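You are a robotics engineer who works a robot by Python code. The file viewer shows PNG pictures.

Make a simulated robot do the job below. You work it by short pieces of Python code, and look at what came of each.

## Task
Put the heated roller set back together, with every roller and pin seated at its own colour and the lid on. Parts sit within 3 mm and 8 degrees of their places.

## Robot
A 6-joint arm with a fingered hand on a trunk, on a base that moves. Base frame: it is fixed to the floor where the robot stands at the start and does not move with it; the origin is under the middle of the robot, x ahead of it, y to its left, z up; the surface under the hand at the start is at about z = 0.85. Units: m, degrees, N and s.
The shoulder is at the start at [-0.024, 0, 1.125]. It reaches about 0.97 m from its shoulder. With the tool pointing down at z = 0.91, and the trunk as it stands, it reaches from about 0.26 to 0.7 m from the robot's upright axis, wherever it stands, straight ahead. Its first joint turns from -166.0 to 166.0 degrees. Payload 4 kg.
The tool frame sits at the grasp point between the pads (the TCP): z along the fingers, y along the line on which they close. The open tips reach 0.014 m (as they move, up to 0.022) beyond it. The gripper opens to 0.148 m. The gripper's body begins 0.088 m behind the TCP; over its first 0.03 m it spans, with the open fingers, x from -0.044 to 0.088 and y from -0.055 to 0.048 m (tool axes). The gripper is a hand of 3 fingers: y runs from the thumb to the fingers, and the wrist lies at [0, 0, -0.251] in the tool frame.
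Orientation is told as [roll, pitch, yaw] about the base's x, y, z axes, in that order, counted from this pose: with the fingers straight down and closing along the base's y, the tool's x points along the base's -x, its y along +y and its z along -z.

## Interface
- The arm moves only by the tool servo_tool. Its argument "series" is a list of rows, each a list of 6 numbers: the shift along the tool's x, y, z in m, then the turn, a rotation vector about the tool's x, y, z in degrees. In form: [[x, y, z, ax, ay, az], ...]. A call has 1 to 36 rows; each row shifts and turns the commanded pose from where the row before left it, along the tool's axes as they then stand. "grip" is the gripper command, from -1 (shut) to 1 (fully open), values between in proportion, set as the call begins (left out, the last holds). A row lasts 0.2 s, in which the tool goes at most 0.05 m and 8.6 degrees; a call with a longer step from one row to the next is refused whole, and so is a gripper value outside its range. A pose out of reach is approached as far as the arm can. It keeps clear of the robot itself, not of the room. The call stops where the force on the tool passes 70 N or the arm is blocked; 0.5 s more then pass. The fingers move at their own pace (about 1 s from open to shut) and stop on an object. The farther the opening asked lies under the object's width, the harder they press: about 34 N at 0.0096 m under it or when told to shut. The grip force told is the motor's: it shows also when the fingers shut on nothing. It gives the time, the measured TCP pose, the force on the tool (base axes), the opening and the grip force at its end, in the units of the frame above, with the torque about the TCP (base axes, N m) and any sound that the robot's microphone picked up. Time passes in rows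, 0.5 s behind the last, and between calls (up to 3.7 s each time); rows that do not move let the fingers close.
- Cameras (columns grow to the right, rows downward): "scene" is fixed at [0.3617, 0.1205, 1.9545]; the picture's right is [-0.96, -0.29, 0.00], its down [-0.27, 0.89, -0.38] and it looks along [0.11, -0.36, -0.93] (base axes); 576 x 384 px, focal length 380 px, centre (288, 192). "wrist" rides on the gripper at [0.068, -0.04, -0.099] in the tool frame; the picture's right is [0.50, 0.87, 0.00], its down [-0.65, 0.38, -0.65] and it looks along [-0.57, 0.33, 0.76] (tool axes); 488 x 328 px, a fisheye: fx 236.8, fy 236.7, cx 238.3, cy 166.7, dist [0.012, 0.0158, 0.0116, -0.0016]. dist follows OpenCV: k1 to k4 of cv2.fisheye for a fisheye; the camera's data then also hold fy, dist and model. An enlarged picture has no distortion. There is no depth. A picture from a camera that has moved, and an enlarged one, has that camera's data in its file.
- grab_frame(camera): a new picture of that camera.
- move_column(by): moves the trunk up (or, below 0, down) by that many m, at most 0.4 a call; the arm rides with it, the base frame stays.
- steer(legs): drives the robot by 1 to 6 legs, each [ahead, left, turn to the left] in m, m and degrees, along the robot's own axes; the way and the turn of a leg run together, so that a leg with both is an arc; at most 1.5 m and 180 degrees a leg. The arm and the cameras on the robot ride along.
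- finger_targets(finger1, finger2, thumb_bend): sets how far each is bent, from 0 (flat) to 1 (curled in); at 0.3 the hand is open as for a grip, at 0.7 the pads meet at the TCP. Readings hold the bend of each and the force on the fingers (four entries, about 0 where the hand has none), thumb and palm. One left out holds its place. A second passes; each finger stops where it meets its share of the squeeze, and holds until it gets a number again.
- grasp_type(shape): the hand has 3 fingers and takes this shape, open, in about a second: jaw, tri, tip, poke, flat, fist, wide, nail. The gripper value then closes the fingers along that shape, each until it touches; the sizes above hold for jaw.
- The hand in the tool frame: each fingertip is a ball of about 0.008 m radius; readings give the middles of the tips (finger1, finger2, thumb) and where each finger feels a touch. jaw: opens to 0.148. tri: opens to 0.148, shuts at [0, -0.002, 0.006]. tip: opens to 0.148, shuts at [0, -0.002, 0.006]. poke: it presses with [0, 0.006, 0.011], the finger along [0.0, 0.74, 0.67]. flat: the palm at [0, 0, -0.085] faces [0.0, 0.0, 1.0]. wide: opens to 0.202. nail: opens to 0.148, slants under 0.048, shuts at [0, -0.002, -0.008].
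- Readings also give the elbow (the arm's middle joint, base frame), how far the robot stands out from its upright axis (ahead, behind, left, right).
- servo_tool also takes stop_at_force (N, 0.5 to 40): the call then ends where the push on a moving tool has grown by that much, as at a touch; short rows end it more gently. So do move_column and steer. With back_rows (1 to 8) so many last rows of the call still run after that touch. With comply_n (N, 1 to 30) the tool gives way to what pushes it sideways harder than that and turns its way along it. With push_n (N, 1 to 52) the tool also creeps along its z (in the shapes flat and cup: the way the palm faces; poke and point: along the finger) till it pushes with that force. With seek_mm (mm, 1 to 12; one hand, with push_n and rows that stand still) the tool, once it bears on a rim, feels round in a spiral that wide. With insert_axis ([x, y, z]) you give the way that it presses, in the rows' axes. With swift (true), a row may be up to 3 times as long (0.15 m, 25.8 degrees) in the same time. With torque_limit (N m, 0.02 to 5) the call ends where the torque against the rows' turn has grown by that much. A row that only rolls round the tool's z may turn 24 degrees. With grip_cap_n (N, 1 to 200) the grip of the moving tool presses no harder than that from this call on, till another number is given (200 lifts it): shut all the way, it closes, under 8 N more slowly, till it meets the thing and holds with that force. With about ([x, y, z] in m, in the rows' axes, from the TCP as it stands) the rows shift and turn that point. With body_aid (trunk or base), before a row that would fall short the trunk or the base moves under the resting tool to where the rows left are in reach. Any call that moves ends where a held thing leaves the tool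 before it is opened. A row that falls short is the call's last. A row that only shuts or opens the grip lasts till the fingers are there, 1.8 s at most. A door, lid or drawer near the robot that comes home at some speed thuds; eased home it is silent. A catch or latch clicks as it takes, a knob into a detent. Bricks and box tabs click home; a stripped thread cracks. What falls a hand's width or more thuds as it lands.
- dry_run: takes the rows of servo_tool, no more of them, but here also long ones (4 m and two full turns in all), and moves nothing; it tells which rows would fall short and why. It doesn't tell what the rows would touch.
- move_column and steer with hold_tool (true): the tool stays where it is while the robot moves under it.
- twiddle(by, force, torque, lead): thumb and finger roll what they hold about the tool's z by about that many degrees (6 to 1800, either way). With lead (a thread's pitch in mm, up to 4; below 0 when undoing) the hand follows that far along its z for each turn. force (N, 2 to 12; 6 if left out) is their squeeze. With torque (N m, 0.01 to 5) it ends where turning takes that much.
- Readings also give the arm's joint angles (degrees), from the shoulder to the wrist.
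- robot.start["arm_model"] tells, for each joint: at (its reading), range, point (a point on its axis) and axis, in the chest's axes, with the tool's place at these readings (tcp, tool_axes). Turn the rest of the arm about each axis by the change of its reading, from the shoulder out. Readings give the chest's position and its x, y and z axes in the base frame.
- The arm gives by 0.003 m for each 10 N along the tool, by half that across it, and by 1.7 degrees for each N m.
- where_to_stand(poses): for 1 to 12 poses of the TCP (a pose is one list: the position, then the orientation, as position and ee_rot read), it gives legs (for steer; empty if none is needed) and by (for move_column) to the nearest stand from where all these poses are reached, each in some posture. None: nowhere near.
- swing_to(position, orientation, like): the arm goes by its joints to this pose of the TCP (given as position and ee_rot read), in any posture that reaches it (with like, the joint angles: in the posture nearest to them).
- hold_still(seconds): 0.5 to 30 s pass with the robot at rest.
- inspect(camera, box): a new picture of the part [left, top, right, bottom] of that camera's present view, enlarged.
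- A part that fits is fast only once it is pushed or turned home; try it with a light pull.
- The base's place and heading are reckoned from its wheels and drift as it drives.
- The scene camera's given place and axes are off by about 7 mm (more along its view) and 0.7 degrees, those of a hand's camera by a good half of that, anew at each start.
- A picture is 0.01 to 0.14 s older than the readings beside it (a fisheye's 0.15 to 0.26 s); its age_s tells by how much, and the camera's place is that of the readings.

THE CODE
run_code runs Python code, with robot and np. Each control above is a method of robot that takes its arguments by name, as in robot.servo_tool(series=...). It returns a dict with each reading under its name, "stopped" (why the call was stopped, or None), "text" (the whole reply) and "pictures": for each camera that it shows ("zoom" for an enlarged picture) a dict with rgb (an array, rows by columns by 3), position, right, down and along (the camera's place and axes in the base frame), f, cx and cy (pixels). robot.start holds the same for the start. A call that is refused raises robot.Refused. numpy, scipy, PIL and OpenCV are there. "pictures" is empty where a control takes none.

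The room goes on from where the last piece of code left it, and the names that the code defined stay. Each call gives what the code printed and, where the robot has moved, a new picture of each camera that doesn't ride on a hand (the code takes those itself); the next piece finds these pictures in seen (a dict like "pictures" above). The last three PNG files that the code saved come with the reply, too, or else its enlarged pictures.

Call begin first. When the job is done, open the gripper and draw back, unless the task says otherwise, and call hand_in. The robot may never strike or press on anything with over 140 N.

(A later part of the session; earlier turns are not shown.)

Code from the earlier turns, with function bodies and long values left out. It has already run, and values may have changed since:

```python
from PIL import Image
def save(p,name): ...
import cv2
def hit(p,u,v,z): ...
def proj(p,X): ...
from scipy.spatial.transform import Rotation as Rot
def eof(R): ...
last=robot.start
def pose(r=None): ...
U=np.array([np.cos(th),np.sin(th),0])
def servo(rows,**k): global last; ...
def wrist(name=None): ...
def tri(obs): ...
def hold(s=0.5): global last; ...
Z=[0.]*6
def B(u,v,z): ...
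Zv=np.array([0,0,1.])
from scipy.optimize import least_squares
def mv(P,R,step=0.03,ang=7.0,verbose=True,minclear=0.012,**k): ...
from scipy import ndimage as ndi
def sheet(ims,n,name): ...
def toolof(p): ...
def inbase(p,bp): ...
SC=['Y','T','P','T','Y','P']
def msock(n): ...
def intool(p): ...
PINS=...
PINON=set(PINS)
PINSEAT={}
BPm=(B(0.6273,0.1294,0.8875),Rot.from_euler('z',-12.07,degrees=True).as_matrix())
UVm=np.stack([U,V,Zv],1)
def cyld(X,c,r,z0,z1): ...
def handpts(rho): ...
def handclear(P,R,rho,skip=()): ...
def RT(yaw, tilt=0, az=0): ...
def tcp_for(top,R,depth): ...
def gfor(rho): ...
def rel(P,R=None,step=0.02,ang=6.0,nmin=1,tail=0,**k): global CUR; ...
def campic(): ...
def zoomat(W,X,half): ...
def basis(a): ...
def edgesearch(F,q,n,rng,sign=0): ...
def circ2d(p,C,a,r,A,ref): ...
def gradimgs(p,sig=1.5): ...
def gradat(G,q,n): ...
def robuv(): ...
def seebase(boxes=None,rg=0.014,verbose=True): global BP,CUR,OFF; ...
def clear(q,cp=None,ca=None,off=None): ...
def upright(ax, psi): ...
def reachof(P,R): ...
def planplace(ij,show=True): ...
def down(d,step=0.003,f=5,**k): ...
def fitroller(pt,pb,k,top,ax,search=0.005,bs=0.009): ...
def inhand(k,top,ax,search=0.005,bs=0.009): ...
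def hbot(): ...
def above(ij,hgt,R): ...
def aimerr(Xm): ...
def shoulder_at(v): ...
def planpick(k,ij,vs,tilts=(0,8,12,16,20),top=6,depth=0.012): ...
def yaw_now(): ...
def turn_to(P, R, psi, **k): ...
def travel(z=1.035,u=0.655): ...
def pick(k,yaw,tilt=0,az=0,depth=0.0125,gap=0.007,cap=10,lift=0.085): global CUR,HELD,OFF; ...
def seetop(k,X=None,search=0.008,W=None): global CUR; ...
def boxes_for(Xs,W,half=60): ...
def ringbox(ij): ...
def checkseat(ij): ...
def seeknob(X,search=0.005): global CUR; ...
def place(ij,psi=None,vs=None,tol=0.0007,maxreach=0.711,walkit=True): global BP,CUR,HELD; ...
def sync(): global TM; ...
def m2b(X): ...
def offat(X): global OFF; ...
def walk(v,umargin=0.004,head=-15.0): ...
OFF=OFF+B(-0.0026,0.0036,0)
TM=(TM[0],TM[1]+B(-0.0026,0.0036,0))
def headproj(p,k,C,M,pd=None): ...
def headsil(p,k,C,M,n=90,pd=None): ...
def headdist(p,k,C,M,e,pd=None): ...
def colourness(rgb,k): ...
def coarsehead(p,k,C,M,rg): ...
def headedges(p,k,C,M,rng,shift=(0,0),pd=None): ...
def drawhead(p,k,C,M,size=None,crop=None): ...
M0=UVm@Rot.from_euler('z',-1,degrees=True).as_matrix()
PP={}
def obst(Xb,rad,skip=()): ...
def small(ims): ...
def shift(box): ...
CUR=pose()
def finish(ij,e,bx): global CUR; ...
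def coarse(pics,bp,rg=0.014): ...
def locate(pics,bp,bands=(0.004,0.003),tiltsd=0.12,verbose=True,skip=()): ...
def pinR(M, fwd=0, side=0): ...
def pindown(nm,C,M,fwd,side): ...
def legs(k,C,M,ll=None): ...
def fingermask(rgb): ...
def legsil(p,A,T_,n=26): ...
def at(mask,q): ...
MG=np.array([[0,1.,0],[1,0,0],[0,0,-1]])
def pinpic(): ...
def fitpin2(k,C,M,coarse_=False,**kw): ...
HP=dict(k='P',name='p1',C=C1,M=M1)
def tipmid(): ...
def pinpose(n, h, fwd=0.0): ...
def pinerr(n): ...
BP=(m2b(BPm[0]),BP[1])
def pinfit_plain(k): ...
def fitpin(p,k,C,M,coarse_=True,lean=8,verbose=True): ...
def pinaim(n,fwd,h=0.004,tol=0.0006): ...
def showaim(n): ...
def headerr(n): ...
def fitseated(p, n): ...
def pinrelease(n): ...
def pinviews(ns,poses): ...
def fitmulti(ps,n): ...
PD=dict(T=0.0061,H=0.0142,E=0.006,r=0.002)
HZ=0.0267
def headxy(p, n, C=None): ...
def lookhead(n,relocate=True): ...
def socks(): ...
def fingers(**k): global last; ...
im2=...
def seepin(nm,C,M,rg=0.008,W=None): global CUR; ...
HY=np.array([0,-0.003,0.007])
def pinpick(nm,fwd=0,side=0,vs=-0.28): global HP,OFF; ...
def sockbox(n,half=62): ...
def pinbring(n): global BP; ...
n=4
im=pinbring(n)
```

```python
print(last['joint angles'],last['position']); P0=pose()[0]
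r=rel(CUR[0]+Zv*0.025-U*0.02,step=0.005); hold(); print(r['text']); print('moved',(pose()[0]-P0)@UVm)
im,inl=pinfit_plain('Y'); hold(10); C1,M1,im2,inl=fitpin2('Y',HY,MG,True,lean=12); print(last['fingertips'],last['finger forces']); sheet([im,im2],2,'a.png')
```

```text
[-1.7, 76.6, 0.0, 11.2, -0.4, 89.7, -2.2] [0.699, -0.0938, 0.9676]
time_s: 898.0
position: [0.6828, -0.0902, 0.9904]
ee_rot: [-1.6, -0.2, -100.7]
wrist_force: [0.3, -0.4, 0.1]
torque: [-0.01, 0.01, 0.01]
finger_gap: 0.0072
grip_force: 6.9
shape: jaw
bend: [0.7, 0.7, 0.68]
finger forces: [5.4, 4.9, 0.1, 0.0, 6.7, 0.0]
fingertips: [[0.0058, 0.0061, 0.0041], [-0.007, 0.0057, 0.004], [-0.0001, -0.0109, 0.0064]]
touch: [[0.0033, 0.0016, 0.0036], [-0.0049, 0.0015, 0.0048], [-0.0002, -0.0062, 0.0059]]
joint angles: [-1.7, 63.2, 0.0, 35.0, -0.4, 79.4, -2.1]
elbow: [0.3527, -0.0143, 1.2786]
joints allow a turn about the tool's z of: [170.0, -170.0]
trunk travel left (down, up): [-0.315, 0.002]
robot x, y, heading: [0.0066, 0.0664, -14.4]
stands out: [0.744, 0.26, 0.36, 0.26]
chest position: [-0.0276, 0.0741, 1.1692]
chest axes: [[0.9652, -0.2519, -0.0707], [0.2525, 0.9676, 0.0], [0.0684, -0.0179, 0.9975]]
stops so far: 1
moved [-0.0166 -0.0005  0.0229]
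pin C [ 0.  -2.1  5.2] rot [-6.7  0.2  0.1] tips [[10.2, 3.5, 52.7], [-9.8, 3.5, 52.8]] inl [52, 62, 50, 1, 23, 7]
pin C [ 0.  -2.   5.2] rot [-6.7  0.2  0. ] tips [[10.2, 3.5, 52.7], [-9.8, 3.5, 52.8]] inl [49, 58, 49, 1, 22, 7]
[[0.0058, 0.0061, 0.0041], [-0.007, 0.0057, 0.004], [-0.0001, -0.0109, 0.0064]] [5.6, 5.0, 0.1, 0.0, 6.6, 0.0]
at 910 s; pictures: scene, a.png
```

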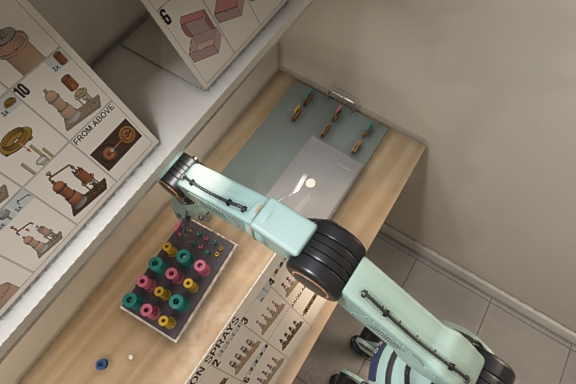

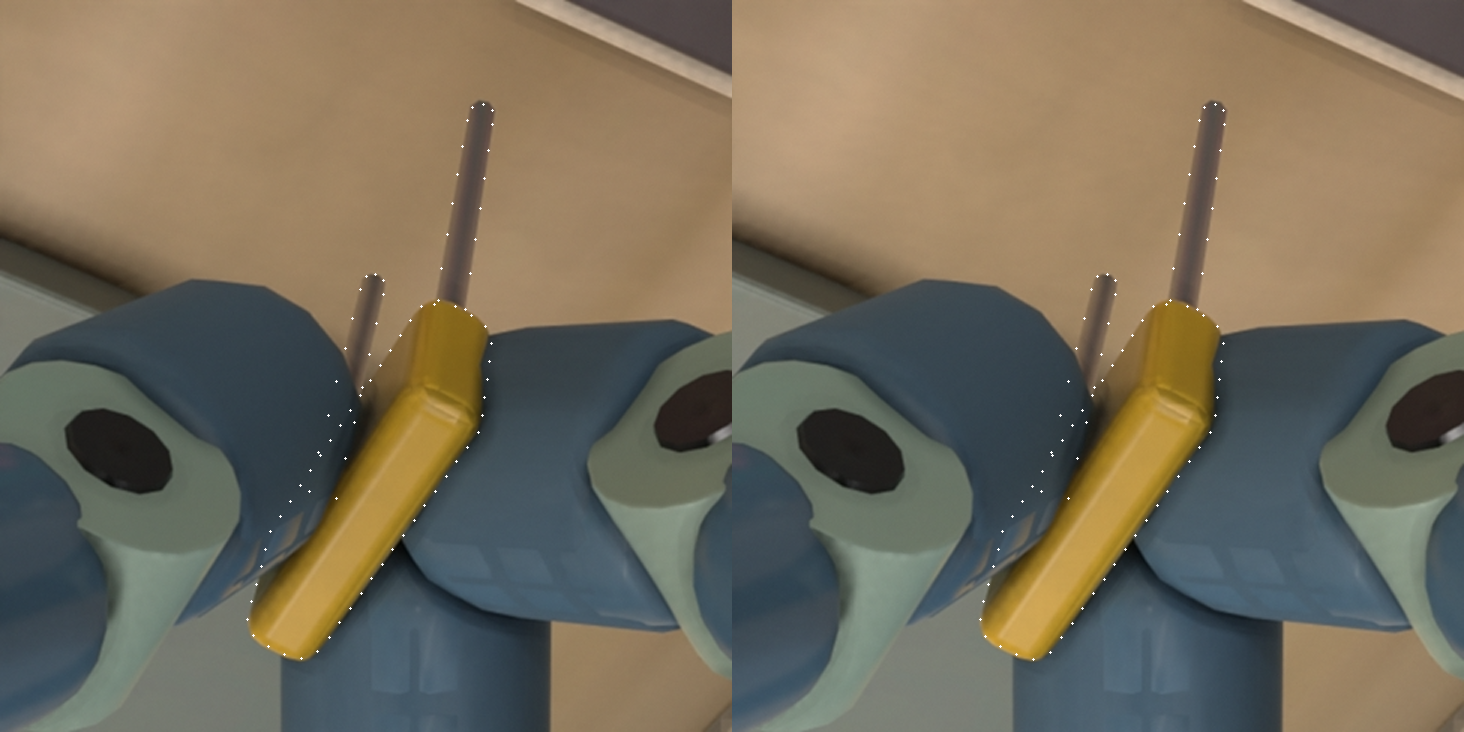

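```python
HP.update(C=C1,M=M1)
def pinaim(n,fwd,h=0.004,tol=0.0007):
    P,R=pinpose(n,h,fwd); print('reach',round(reachof(P,R),4),'tool lean',eof(R).round(1)); assert reachof(P,R)<0.7175
    P,R=pinpose(n,0.045,fwd)
    if reachof(P,R)>0.717: P=P-U*(reachof(P,R)-0.715)
    mv(P,R); hold(); ps=seebase(sockbox(n),rg=0.005)
    P,R=pinpose(n,0.014,fwd); rel(P,R,step=0.01); P,R=pinpose(n,h+0.002,fwd); rel(P,R,step=0.004); hold(); bx=sockbox(n)
    for it in range(7):
        ps=seebase(bx,rg=0.004,verbose=False); e,a=pinerr(n); print('tips',(e*1000).round(1),'lean fwd/side, yaw',a.round(1))
        bad=np.abs(a-[fwd,0,0]).max()>0.9
        if np.linalg.norm(e[:2])<tol and not bad and e[2]<h+0.003: return ps,bx,e
        P,R=pinpose(n,h,fwd)
        if not bad: R=CUR[1]; P=CUR[0]-BP[1]@((e-[0,0,h])*0.85)
        rel(P,R,nmin=2); hold()
    raise RuntimeError('aim does not settle')
def mf(r): return [l for l in r['text'].split('\n') if l.startswith('mean')][0]
def pinseat(n,bx,e,lean=1.0,xh=0.0013):
    r=rel(CUR[0]+BP[1]@np.array([0.0006-e[0],-e[1]*0.5,-(e[2]+0.009)]),step=0.0015,stop_at_force=3); st=r['stopped']; r=hold(1.0); print(mf(r))
    seebase(bx,rg=0.003,verbose=False); print('tips',(pinerr(n)[0]*1000).round(1)); im=showaim(n)
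    if st: Image.fromarray(im).save('a.png'); raise RuntimeError('stopped on entering')
    hd=headerr(n); Rn=Rot.from_rotvec(-BP[1][:,1]*np.radians(lean)).as_matrix()@CUR[1]
    r=rel(CUR[0]+BP[1]@np.array([xh-0.0004-hd[0],-hd[1]*0.7,HZ+0.004-hd[2]]),Rn,step=0.0015,stop_at_force=3.5); r=hold(1.0); print(mf(r),last['joint angles'])
    seebase(bx,rg=0.003,verbose=False); hd=headerr(n); print('head',(hd*1000).round(1))
    r=rel(CUR[0]+BP[1]@np.array([(xh-hd[0])*0.8,-hd[1]*0.5,HZ-0.003-hd[2]]),step=0.001,stop_at_force=3); r=hold(1.0); print(mf(r))
    seebase(bx,rg=0.003,verbose=False); hd=headerr(n); print('head',(hd*1000).round(1))
    if hd[2]>HZ+0.004: raise RuntimeError('not down')
    return im
n=4; ps,bx,e=pinaim(n,8.0); im0=showaim(n); im1=pinseat(n,bx,e,lean=2.0); C,im2=lookhead(n,False); sheet(small([im0,im1,im2]),3,'a.png'); wrist('b.png')
```

```text
reach 0.7107 tool lean [   1.3   -0.2 -100.9]
locate [0.6085 0.1414 0.8878] yaw -10.99 tilt [-0.01 -0.02] ring pts 0 / 0 sockets 9 / 9 rms 0.056
tips [ 1.1 -1.6  5.2] lean fwd/side, yaw [ 8.  -0.1 -0. ]
tips [-0.4 -0.6  4.1] lean fwd/side, yaw [ 8.  -0.1 -0. ]
mean force: [0.08, 0.07, -0.04]
tips [ 1.2 -0.1 -8.7]
mean force: [-0.93, -0.03, 0.31] [-1.7, 65.9, 0.0, 37.2, -0.4, 69.4, -1.8]
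head [ 0.5  1.  29.8]
STOPPED stopped in row 7: the force on the tool changed by as much as was asked; the commanded pose now lies on the row's line, as far along as the tool got
mean force: [-0.61, -0.23, 0.9]
head [ 0.6  0.1 25.7]
head 4 xy mm [0.77 0.44] yaw -0.4 inl 40 / 47
at 925 s; pictures: scene, a.png, b.png
```

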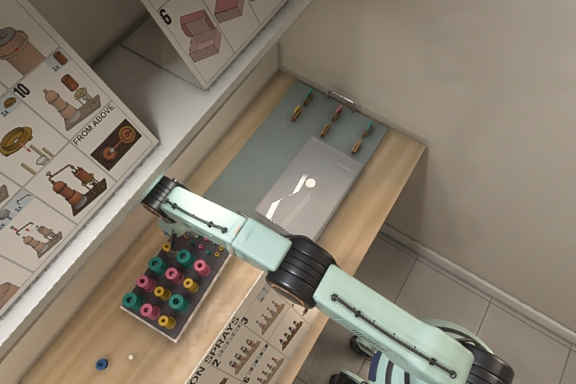

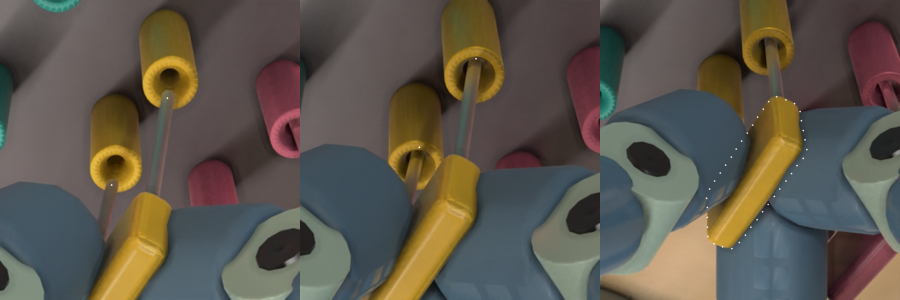

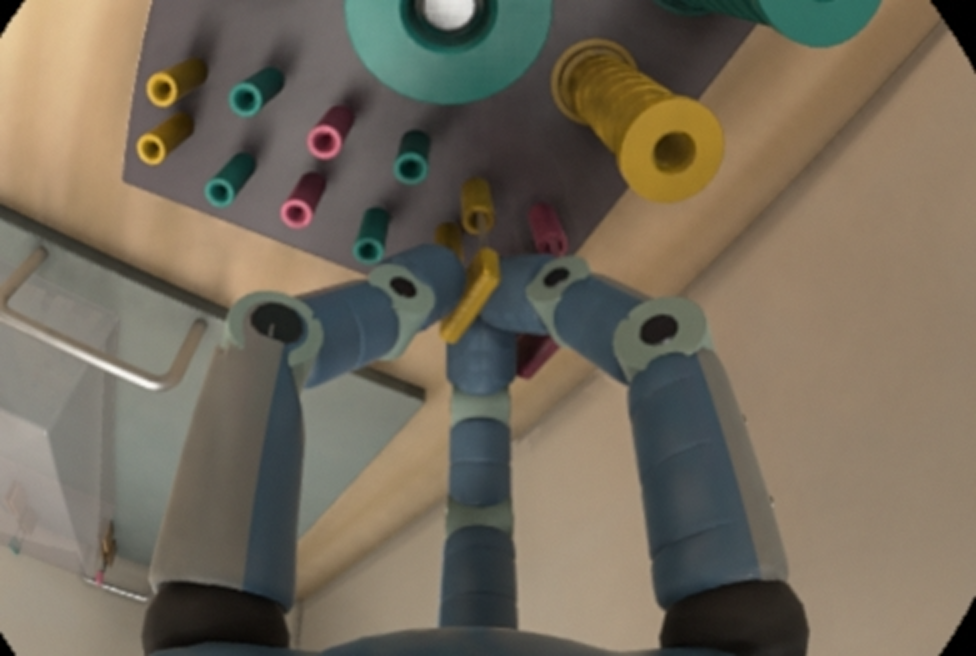

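```python
rel(CUR[0]+BP[1][:,0]*0.0006,nmin=2); hold(); seebase(bx,rg=0.002,verbose=False); C,im0=lookhead(n,False)
r=servo([Z]*4,grip=gfor(0.0185)); print(r['fingertips'],r['finger forces']); PINSEAT[n]=HP['name']
C,im1=lookhead(n,False); sheet([im0,im1],2,'a.png')
```

```text
head 4 xy mm [ 1.49 -0.38] yaw -0.4 inl 38 / 46
[[0.0163, 0.0084, 0.0065], [-0.0159, 0.01, 0.0062], [0.0001, -0.0194, 0.0061]] [0.1, 0.0, 0.0, 0.0, 0.0, 0.0]
head 4 xy mm [-3.24 -0.48] yaw 1.0 inl 72 / 99
at 927 s; pictures: scene, a.png
```

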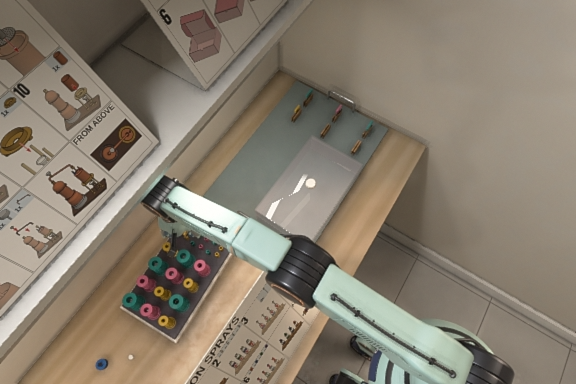

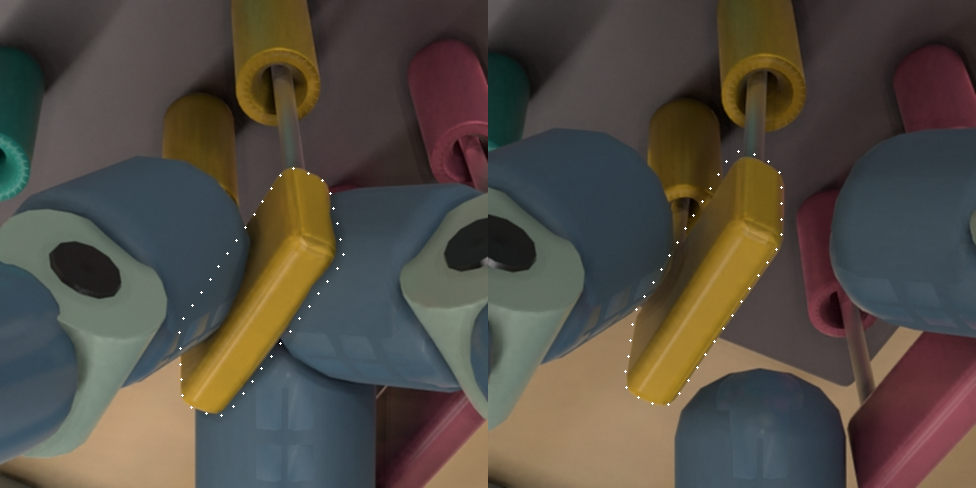

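```python
def nudge(n,b0,target=0.0006,bmax=0.69):
    b=b0
    while b<=bmax+1e-9:
        r=fingers(thumb_bend=round(b,3)); C,im=lookhead(n,False); x=(C-msock(n))[0]; print(round(b,3),r['fingertips'][2],r['finger forces'])
        if x>target or max(r['finger forces'])>1.0: break
        b+=0.01 if x<-0.0012 else 0.005
    return x,im
x,im0=nudge(n,0.65)
fingers(thumb_bend=0.63); hold(1.0); C,im1=lookhead(n,False); sheet([im0,im1],2,'a.png')
```

```text
head 4 xy mm [-2.13 -0.61] yaw 0.7 inl 72 / 98
0.65 [-0.0004, -0.0163, 0.006] [0.0, 0.1, 0.1, 0.0, 0.0, 0.1]
head 4 xy mm [-0.02 -0.67] yaw 1.1 inl 65 / 90
0.66 [0.0003, -0.0156, 0.0065] [0.0, 0.1, 0.0, 0.0, 0.1, 0.0]
head 4 xy mm [-0.06 -0.61] yaw 1.1 inl 65 / 90
0.665 [0.0003, -0.0156, 0.0065] [0.1, 0.1, 0.0, 0.0, 0.1, 0.0]
head 4 xy mm [ 2.94 -1.49] yaw 0.9 inl 53 / 67
0.67 [-0.0002, -0.0137, 0.006] [0.1, 0.1, 0.1, 0.1, 0.0, 0.0]
head 4 xy mm [ 2.38 -0.9 ] yaw 2.4 inl 69 / 105
at 933 s; pictures: scene, a.png
```

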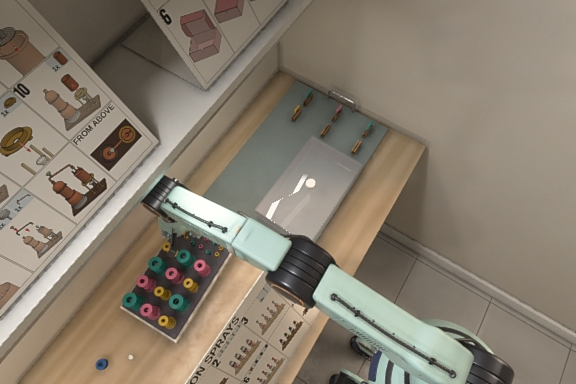

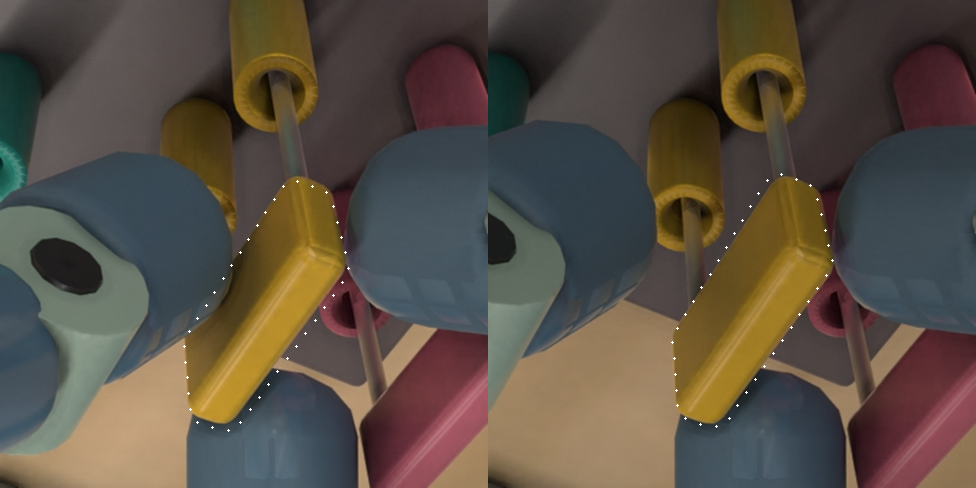

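```python
rel(CUR[0]+[0,0,0.026],step=0.004); servo([Z],grip=0.6); rel(CUR[0]+[0,0,0.02],step=0.01)
vw=pinviews([4,5],[(0.725,0.06,0.99,-120,8),(0.71,0.05,0.995,-30,5)])
def fitdims(ps,n,free=True):
    k=SC[n]; C0=msock(n)+[0,0,HZ]; M=np.eye(3); pd=dict(PD)
    C,e=tri([(p,proj(p,C0)+coarsehead(p,k,C0,M,0.005)[0]) for p in ps])
    x=np.r_[C,0,(C[0]-C0[0])/0.045,0,pd['T'],pd['H'],pd['E']]
    for rng in (7,4):
        E=[headedges(p,k,C,M,rng,pd=pd) for p in ps]
        def res(x):
            pd=dict(T=x[6],H=x[7],E=x[8],r=0.002); Mx=Rot.from_rotvec(x[3:6]).as_matrix()
            return np.r_[np.concatenate([headdist(p,k,x[:3],Mx,e,pd) for p,e in zip(ps,E)]),x[3]/0.005,(x[4]-(x[0]-C0[0])/0.045)/0.01,(x[6:]-[PD['T'],PD['H'],PD['E']])/(0.001 if free else 1e-5)]
        so=least_squares(res,x,loss='soft_l1',x_scale=[.001]*3+[.01]*3+[.001]*3); x=so.x
        C=x[:3]; M=Rot.from_rotvec(x[3:6]).as_matrix(); pd=dict(T=x[6],H=x[7],E=x[8],r=0.002)
    print('pin',n,k,'off mm',((C-C0)*1000).round(2),'rot',np.degrees(x[3:6]).round(1),'dims',(x[6:]*1000).round(2),'res',np.median(np.abs(so.fun)).round(2))
    ims=[]
    for p in ps:
        im=p['rgb'].copy()
        for q in headsil(p,k,C,M,40,pd)[0]: cv2.circle(im,(int(round(q[0])),int(round(q[1]))),1,(255,255,255),-1)
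        ims.append(im)
    return C,M,pd,ims
o4=fitdims([v[4] for v in vw],4); o5=fitdims([v[5] for v in vw],5); sheet(o4[3]+o5[3],2,'a.png')
```

```text
locate [0.6069 0.141  0.8886] yaw -10.97 tilt [-0.    0.13] ring pts 17 / 17 sockets 7 / 7 rms 0.064
locate [0.6084 0.1421 0.8868] yaw -10.96 tilt [-0.03 -0.01] ring pts 16 / 16 sockets 7 / 7 rms 0.05
pin 4 Y off mm [1.9  0.09 0.4 ] rot [0.2 2.  0.2] dims [ 5.67 14.21  5.88] res 0.2
pin 5 P off mm [1.64 0.1  0.38] rot [0.1 1.9 0.1] dims [ 6.06 13.7   6.04] res 0.31
at 942 s; pictures: scene, a.png
```

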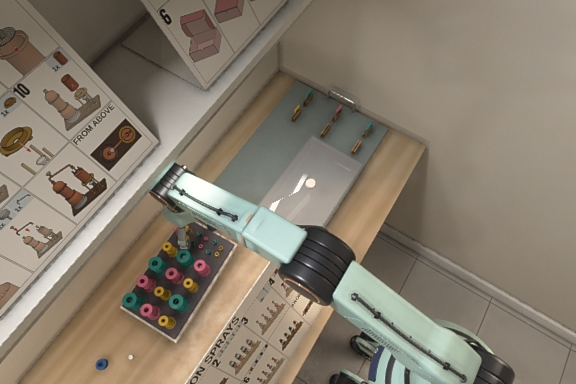

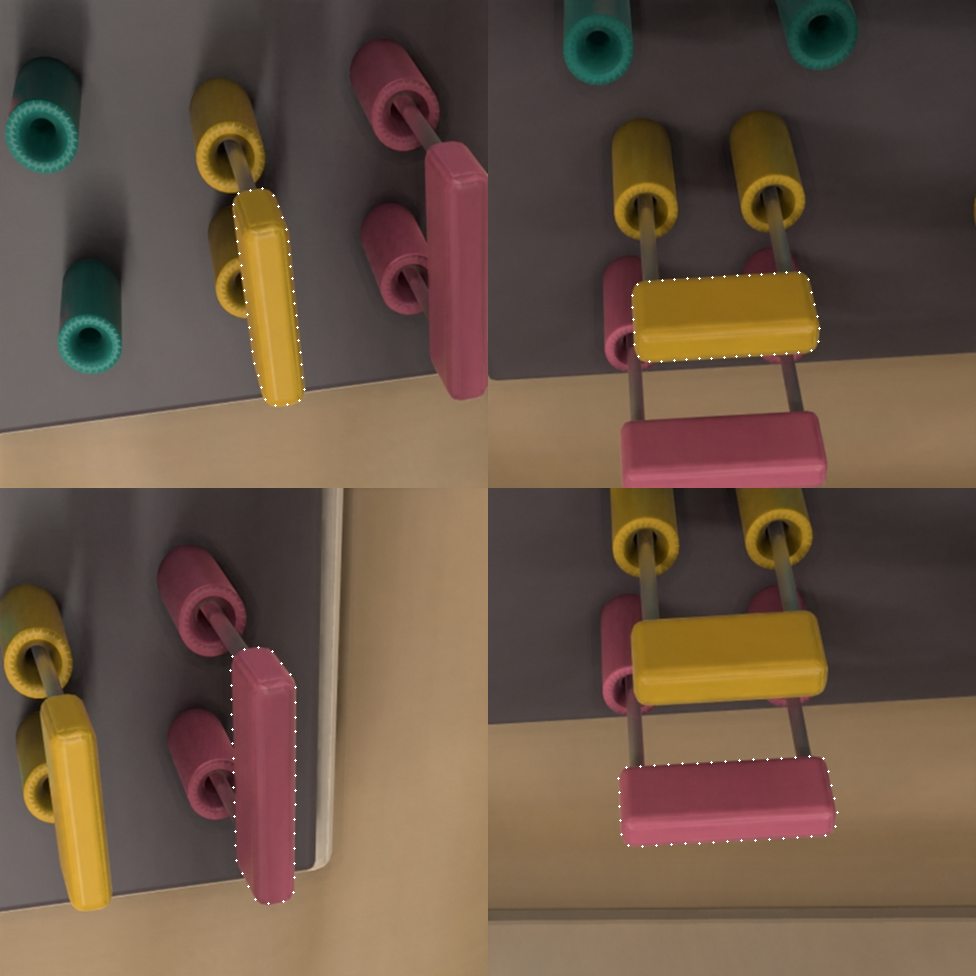

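```python
PD=dict(T=0.006,H=0.014,E=0.006,r=0.002); LL=0.042; HZ=0.027; sync()
for nm in ('t1','p2','t2','y2'):
    for fwd,side in ((0,0),(0,-5),(0,-8),(4,-8)):
        R=pinR(M0,fwd,side); P=PP[nm][0]*[1,1,0]+Zv*0.9133-R@HY; print(nm,fwd,side,handclear(P,R,0.024,skip=(nm,)),round(np.linalg.norm(P+Zv*0.1-R[:,2]*.251-shoulder_at(-0.29)),3))
sheet(pinpick('t1',0,-7,vs=-0.27),2,'a.png')
```

```text
t1 0 0 (0.0019001246376422753, 'wall') 0.519
t1 0 -5 (0.012649475447921952, 'holdert1') 0.51
t1 0 -8 (0.011613443060611845, 'holdert1') 0.504
t1 4 -8 (0.012567573669240278, 'holdert1') 0.488
p2 0 0 (0.0035532250891018857, 'wall') 0.621
p2 0 -5 (0.012649475447921965, 'holderp2') 0.613
p2 0 -8 (0.011613443060611845, 'holderp2') 0.608
p2 4 -8 (0.012567573669240278, 'holderp2') 0.591
t2 0 0 (0.0007403199730864896, 'wall') 0.73
t2 0 -5 (0.012535513909177353, 'wall') 0.723
t2 0 -8 (0.01161344306061188, 'holdert2') 0.719
t2 4 -8 (0.012567573669240278, 'holdert2') 0.702
y2 0 0 (0.014200933277981212, 'holdery2') 0.711
y2 0 -5 (0.0126494754479219, 'holdery2') 0.706
y2 0 -8 (0.01161344306061188, 'holdery2') 0.703
y2 4 -8 (0.012567573669240278, 'holdery2') 0.686
steer [[0.0023, -0.3353, 0.0]] None [-0.07, -0.2627, -14.2] dt 3.3 [0.551, -0.4216, 1.0342] [2.5, -4.2, -44.3]
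robot (array([-0.0015, -0.2719]), -14.2) off [-0.0112  0.0134  0.    ]
room (0.011839031159073537, 'holdert1') reach 0.5091010258540198
seepin t1 off [-0.3 -3.2 -1.8] z 0.9115 rpy [ 0.  -2.6 -0.4] score 0.88 inl 86
seepin t1 off [-0.3  1.2  0.2] z 0.9117 rpy [ 0.  -2.4 -0.6] score 0.82 inl 87
seepin t1 off [ 1.3 -0.5 -0.7] z 0.9111 rpy [ 0.  -2.5 -0.5] score 0.82 inl 86
grasp error [ 0.1  1.3 -0.5]
seepin t1 off [-1.3 -0.1 -0.9] z 0.9102 rpy [ 0.  -2.5 -0.5] score 0.8 inl 85
grasp error [ 0.1 -0.6 -0.2]
0.0059 [5.1, 5.6, 0.1, 0.1, 8.4, 0.0] [[0.0072, 0.0048, 0.0048], [-0.0063, 0.0047, 0.005], [0.0004, -0.0118, 0.0055]] [-0.15, 0.22, 0.11]
pin C [-0.8 -3.6  7.5] rot [-4.5  5.9  0.3] tips [[20.0, 0.2, 53.3], [-11.9, 0.2, 56.6]] inl [31, 35, 51, 0, 14, 7]
at 965 s; pictures: scene, a.png
```

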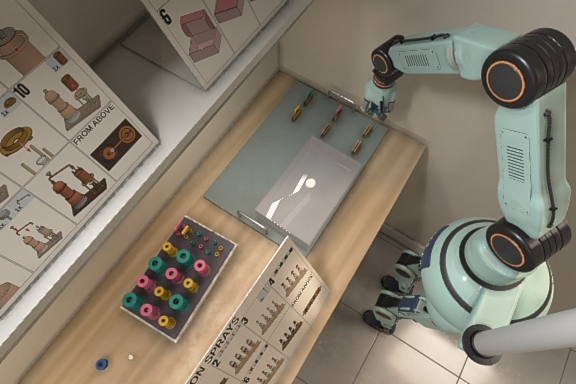

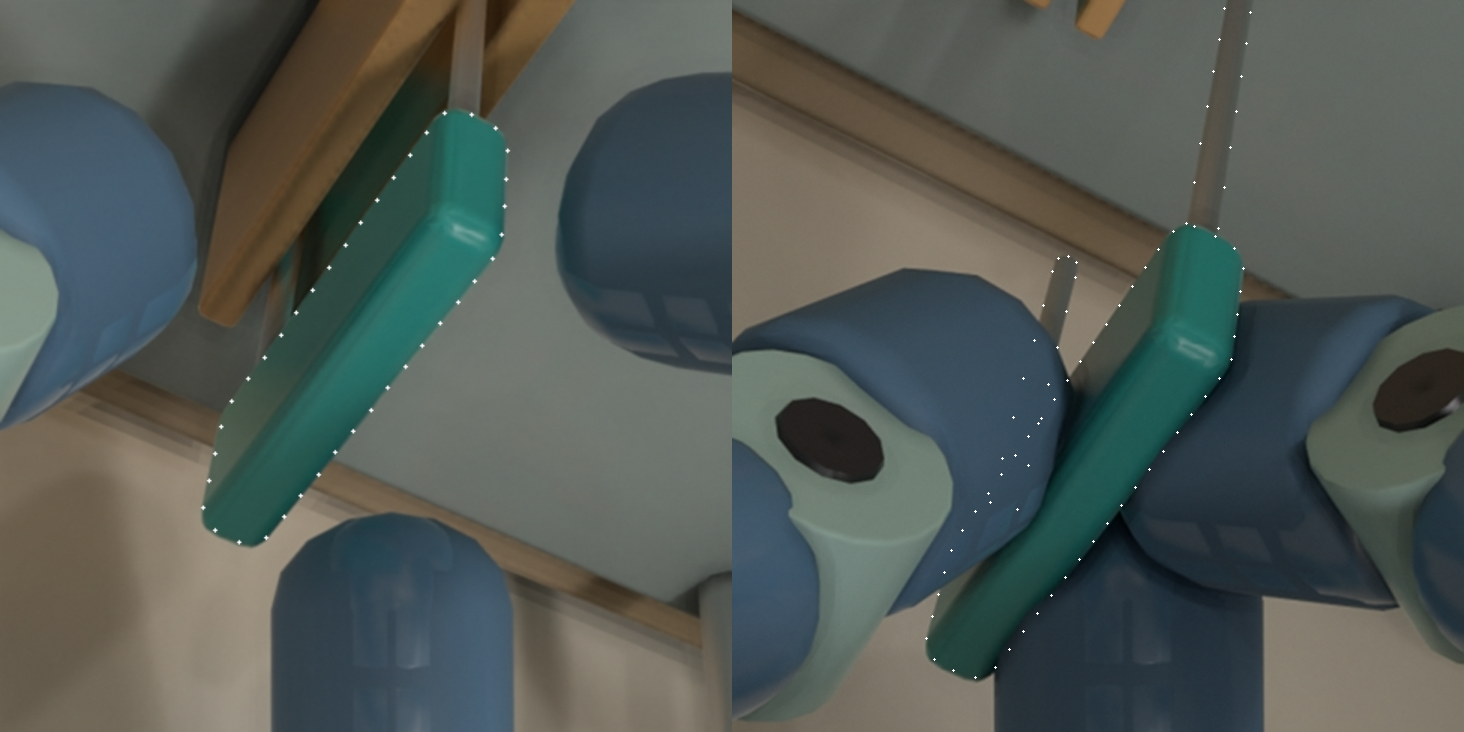

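```python
_col=colourness
def colourness(rgb,k):
    if k!='T': return _col(rgb,k)
    f=cv2.GaussianBlur(rgb,(0,0),0.8).astype(np.float32); r,g,b=f[...,0],f[...,1],f[...,2]; s=(r+g+b)/3+8
    return np.clip(((g-r)/s-1.5*np.maximum(0,(b-g)/s)-0.10)/0.35,0,1)
def pinpic():
    W=campic(); Pt,Rt=toolof(W); return intool(zoomat(W,Pt+Rt@np.array([0.003,-0.003,0.023]),55))
def pinfit_plain(k):
    mv(m2b(B(0.70,0.02,1.005)),RT(-90,5)); hold()
    C1,M1,im,inl=fitpin2(k,HY,MG,True,lean=12); HP.update(C=C1,M=M1); return im,inl
def seatroom(n,fwd,lean,rho):
    P,R=pinpose(n,0,fwd); R=Rot.from_rotvec(-BP[1][:,1]*np.radians(lean)).as_matrix()@R
    P=BP[0]+BP[1]@(msock(n)+[0.001,0,HZ])-R@HP['C']; Pm=TM[0].T@(P-TM[1]); Rm=TM[0].T@R
    return handclear(Pm,Rm,rho,skip=(('s',n),)),round(reachof(P,R),4),eof(R).round(1)
n=3; im=pinbring(n); Image.fromarray(im).save('a.png')
for fwd in (3,5,7): print(fwd,seatroom(n,fwd,0,0.012),seatroom(n,fwd,0,0.02))
```

```text
steer [[-0.0032, 0.3422, 0.0]] None [0.0133, 0.0594, -14.2] dt 3.6 [0.6344, -0.1057, 1.0319] [0.2, -7.3, -104.8]
robot (array([-0.0021,  0.0608]), -14.2) off [-0.0178  0.0133  0.    ]
pin C [-2.8 -1.5 12.6] rot [-3.   8.5  0.5] tips [[20.0, 1.1, 57.5], [-11.6, 1.0, 62.2]] inl [18, 31, 52, 5, 17, 2]
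locate [0.6117 0.1394 0.8882] yaw -10.95 tilt [-0.03  0.01] ring pts 0 / 0 sockets 14 / 14 rms 0.058
3 ((0.0035136405673831025, ('pin', 4)), np.float64(0.6979), array([  -0. ,   -8.5, -100.7])) ((0.00015605957663873682, ('pin', 4)), np.float64(0.6979), array([  -0. ,   -8.5, -100.7]))
5 ((0.0038538172310438566, ('pin', 4)), np.float64(0.6889), array([   2. ,   -8.5, -101. ])) ((0.00047693546618158937, ('pin', 4)), np.float64(0.6889), array([   2. ,   -8.5, -101. ]))
7 ((0.004180080377375141, ('pin', 4)), np.float64(0.6798), array([   4. ,   -8.5, -101.3])) ((0.0008262784731029316, ('pin', 4)), np.float64(0.6798), array([   4. ,   -8.5, -101.3]))
at 975 s; pictures: scene, a.png
```

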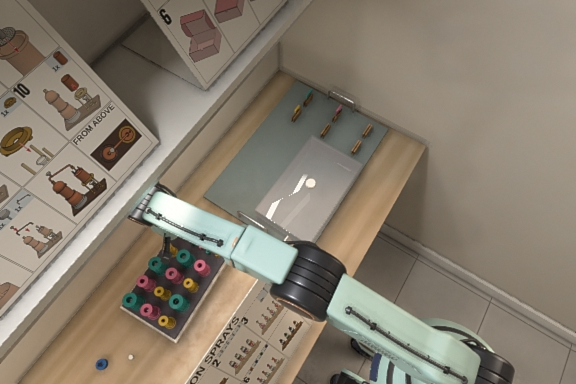

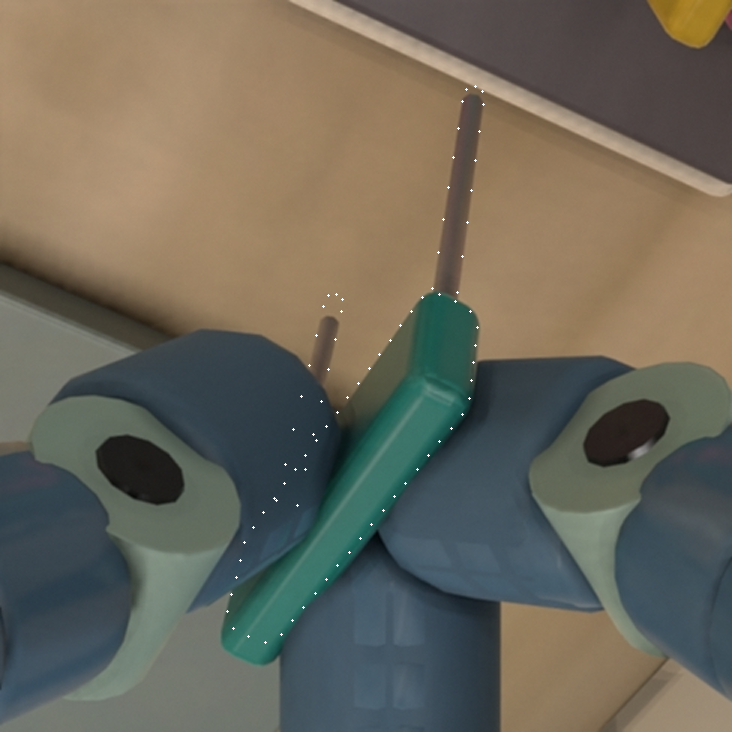

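```python
def pinfit_plain(k,C0=None,M0_=None):
    mv(m2b(B(0.69,0.005,1.0)),RT(-90,5)); hold(); p=pinpic()
    outs=[fitpin(p,k,HY,MG,True,lean=12)]
    if C0 is not None: outs.append(fitpin(p,k,C0,M0_,True,lean=4))
    C1,M1,im,inl=max(outs,key=lambda o:0.5*o[3][0]+0.3*o[3][2]+3*o[3][3]+0.5*o[3][4]+3*o[3][5]); HP.update(C=C1,M=M1); return im,inl
im,inl=pinfit_plain('T',np.array([-0.0008,-0.0036,0.0075]),Rot.from_rotvec(np.radians([-4.5,5.9,0.3])).as_matrix()@MG); Image.fromarray(im).save('a.png')
for fwd in (5,7): print(fwd,seatroom(n,fwd,0,0.012),seatroom(n,fwd,0,0.02))
```

```text
pin C [-1.2 -2.4  8.7] rot [-3.5  6.9  0.2] tips [[20.4, 0.5, 54.2], [-11.4, 0.5, 58.0]] inl [19, 35, 51, 7, 18, 4]
pin C [-0.1 -3.   6.2] rot [-3.7  6.1 -0.1] tips [[20.9, -0.0, 52.0], [-10.9, 0.1, 55.4]] inl [30, 44, 51, 7, 15, 7]
5 ((0.0004853221561881959, ('pin', 4)), np.float64(0.6933), array([   1.4,   -6.1, -101.3])) ((-0.0003761445200897197, ('pin', 4)), np.float64(0.6933), array([   1.4,   -6.1, -101.3]))
7 ((0.000768222510486704, ('pin', 4)), np.float64(0.6844), array([   3.4,   -6.1, -101.6])) ((-0.00029562384776429633, ('pin', 4)), np.float64(0.6844), array([   3.4,   -6.1, -101.6]))
at 977 s; pictures: scene, a.png
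```

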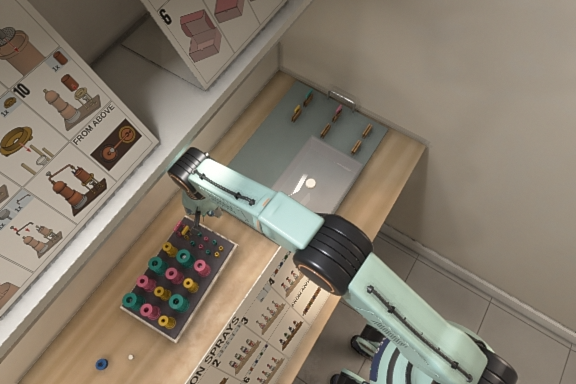

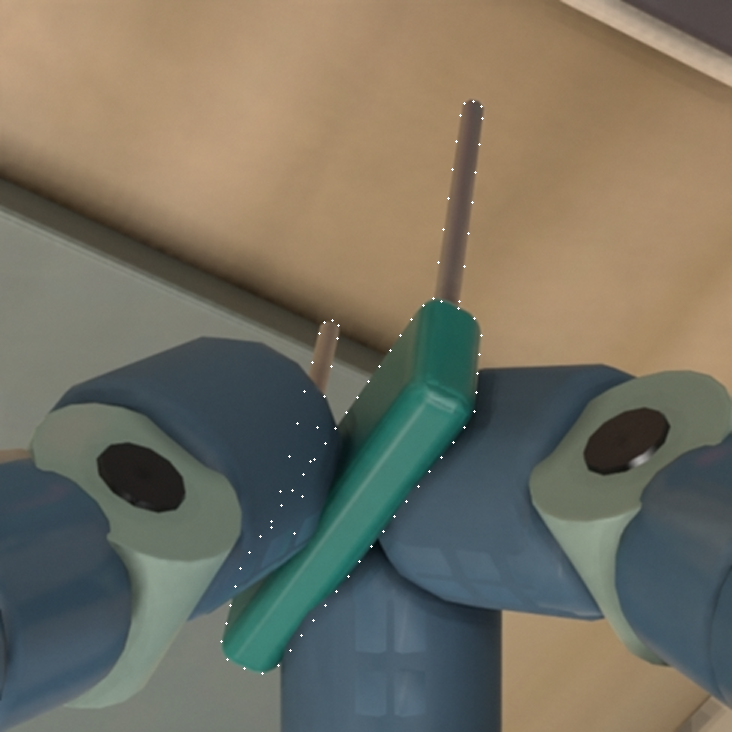

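```python
def pinfinish(n,fwd,lean,rho):
    ps,bx,e=pinaim(n,fwd); im0=showaim(n); im1=pinseat(n,bx,e,lean=lean,xh=0.0005)
    r=servo([Z]*4,grip=gfor(rho)); print(r['fingertips'],r['finger forces'],r['bend']); PINSEAT[n]=HP['name']
    C,im2=lookhead(n,False); print('head in tool',((BP[0]+BP[1]@C-CUR[0])@CUR[1]*1000).round(1))
    return C,[im0,im1,im2]
C,ims=pinfinish(3,5.0,0.5,0.0195); sheet([cv2.resize(i,(488,488)) for i in ims],3,'a.png')
```

```text
reach 0.6894 tool lean [   1.4   -6.1 -101.3]
locate [0.6106 0.1394 0.8871] yaw -10.97 tilt [-0.01 -0.  ] ring pts 0 / 0 sockets 9 / 9 rms 0.039
tips [0.3 1.8 4.8] lean fwd/side, yaw [5.1 0.3 0.2]
tips [ 0.3 -0.5  3.6] lean fwd/side, yaw [5.1 0.2 0.2]
mean force: [-0.27, -0.04, 0.22]
tips [-0.1 -0.6 -8.5]
mean force: [-0.39, 0.06, -0.15] [-3.4, 60.8, 0.0, 47.5, -6.9, 65.9, 3.1]
head [-0.2 -0.8 31.1]
STOPPED stopped in row 8: the force on the tool changed by as much as was asked; the commanded pose now lies on the row's line, as far along as the tool got
mean force: [-0.2, -0.28, 0.76]
head [ 0.4 -0.4 26.2]
[[0.0161, 0.0097, 0.0058], [-0.016, 0.0102, 0.0065], [0.0005, -0.0205, 0.0067]] [0.0, 0.1, 0.0, 0.0, 0.1, 0.0] [0.64, 0.64, 0.64]
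head 3 xy mm [-3.64  0.14] yaw -0.0 inl 70 / 85
head in tool [ 0.3 -7.   5.3]
at 993 s; pictures: scene, a.png
```

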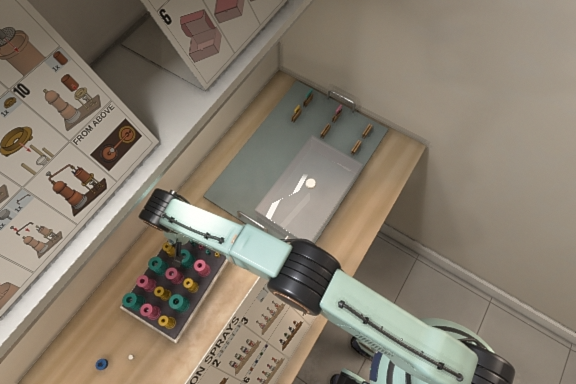

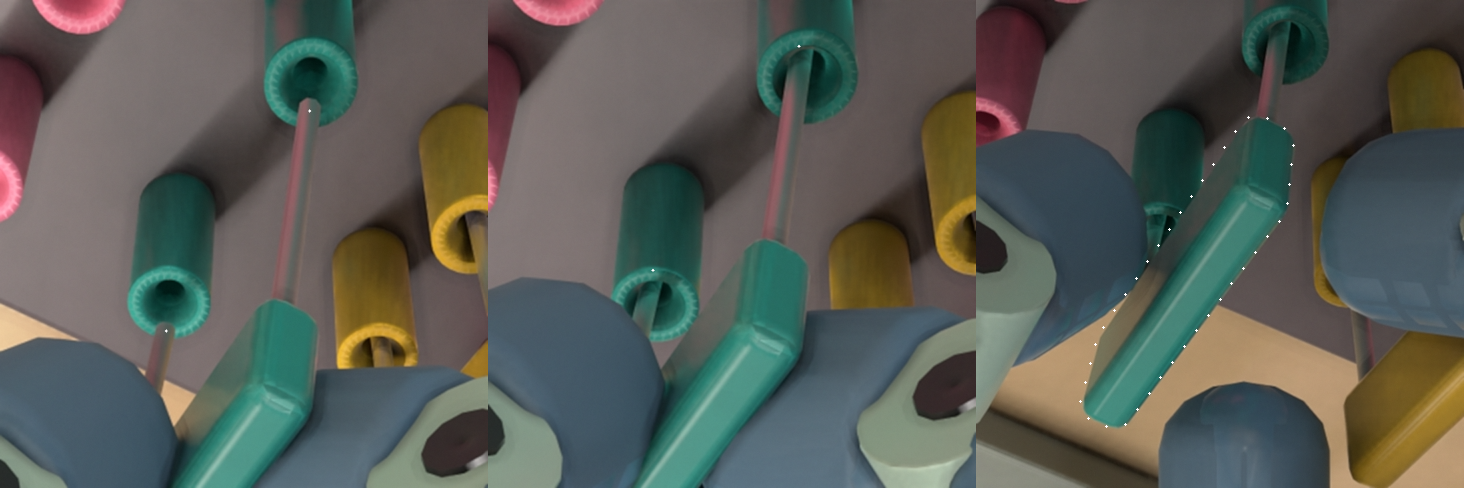

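```python
def nudge(n,C,target=0.0013):
    x=(C-msock(n))[0]
    if x>-0.002: print('no nudge needed'); return None
    y=((BP[0]+BP[1]@C-CUR[0])@CUR[1])[1]
    b=0.65+(0.0173-(-(y+0.0012-0.003)+0.0088))/0.185
    b=max(b,last['bend'][2]+0.012)
    r=fingers(thumb_bend=round(float(b),3)); C,im=lookhead(n,False); x1=(C-msock(n))[0]; print(round(b,3),r['fingertips'][2])
    if x1<x+0.0004:
        b+=0.011; r=fingers(thumb_bend=round(float(b),3)); C,im=lookhead(n,False); x1=(C-msock(n))[0]; print(round(b,3),r['fingertips'][2])
    if x1<0.0007:
        db=(target-x1)/0.19
        if db<0.011: fingers(thumb_bend=round(float(b-0.02),3))
        b+=db; r=fingers(thumb_bend=round(float(b),3)); C,im=lookhead(n,False); print(round(b,3),r['fingertips'][2],r['finger forces'])
    fingers(thumb_bend=0.63); hold(1.0); C,im=lookhead(n,False); return im
im=nudge(3,C); Image.fromarray(im).save('a.png')
```

```text
head 3 xy mm [-2.42  0.21] yaw 0.4 inl 71 / 82
0.652 [0.0001, -0.0169, 0.0066]
head 3 xy mm [ 1.56 -0.03] yaw -0.1 inl 44 / 80
0.672 [0.0, -0.014, 0.0056] [0.1, 0.1, 0.0, 0.1, 0.0, 0.0]
head 3 xy mm [ 1.6  -0.03] yaw -0.1 inl 39 / 89
at 997 s; pictures: scene, a.png
```

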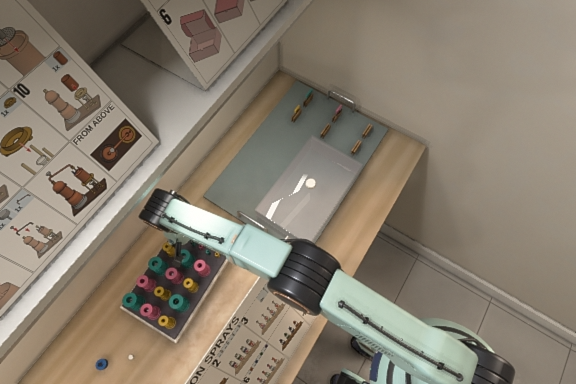

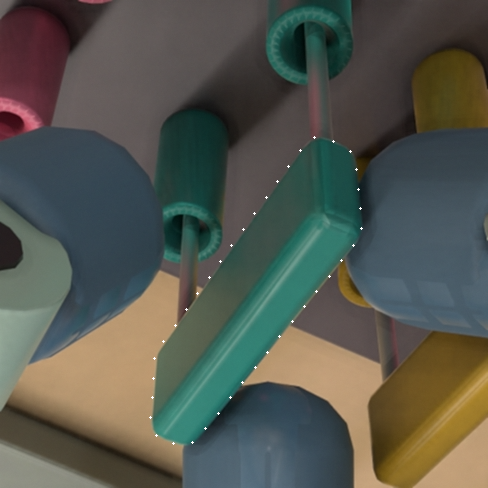

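```python
def pinleave(n,bf=0.627):
    fingers(finger1=bf,finger2=bf); rel(CUR[0]+BP[1]@np.array([0.0005,0,0.028]),step=0.004); servo([Z],grip=0.6); rel(CUR[0]+[0,0,0.02],step=0.01)
def pincheck(ns,u):
    global vw
    vw=pinviews(ns,[(u,0.06,0.99,-120,6 if u>0.69 else 0),(u-0.01,0.05,0.995,-30,4 if u>0.69 else 0)]); ims=[]
    for n in ns: ims+=fitdims([v[n] for v in vw],n)[3]
    sync(); return ims
pinleave(3); sheet(small(pincheck([3,4,5],0.712)),6,'a.png')
```

```text
locate [0.6101 0.1378 0.888 ] yaw -11.05 tilt [ 0.05 -0.01] ring pts 12 / 12 sockets 7 / 7 rms 0.028
locate [0.6123 0.1389 0.8892] yaw -10.99 tilt [-0.34  0.09] ring pts 26 / 26 sockets 5 / 5 rms 0.065
pin 3 T off mm [1.72 0.2  0.26] rot [0.2 1.6 0.2] dims [ 5.44 14.5   5.79] res 0.32
pin 4 Y off mm [ 2.03  0.11 -0.04] rot [ 0.1  1.6 -0. ] dims [ 5.62 14.21  5.84] res 0.23
pin 5 P off mm [ 1.84  0.02 -0.37] rot [ 0.   2.  -0.1] dims [ 6.18 13.62  6.04] res 0.27
at 1007 s; pictures: scene, a.png
```

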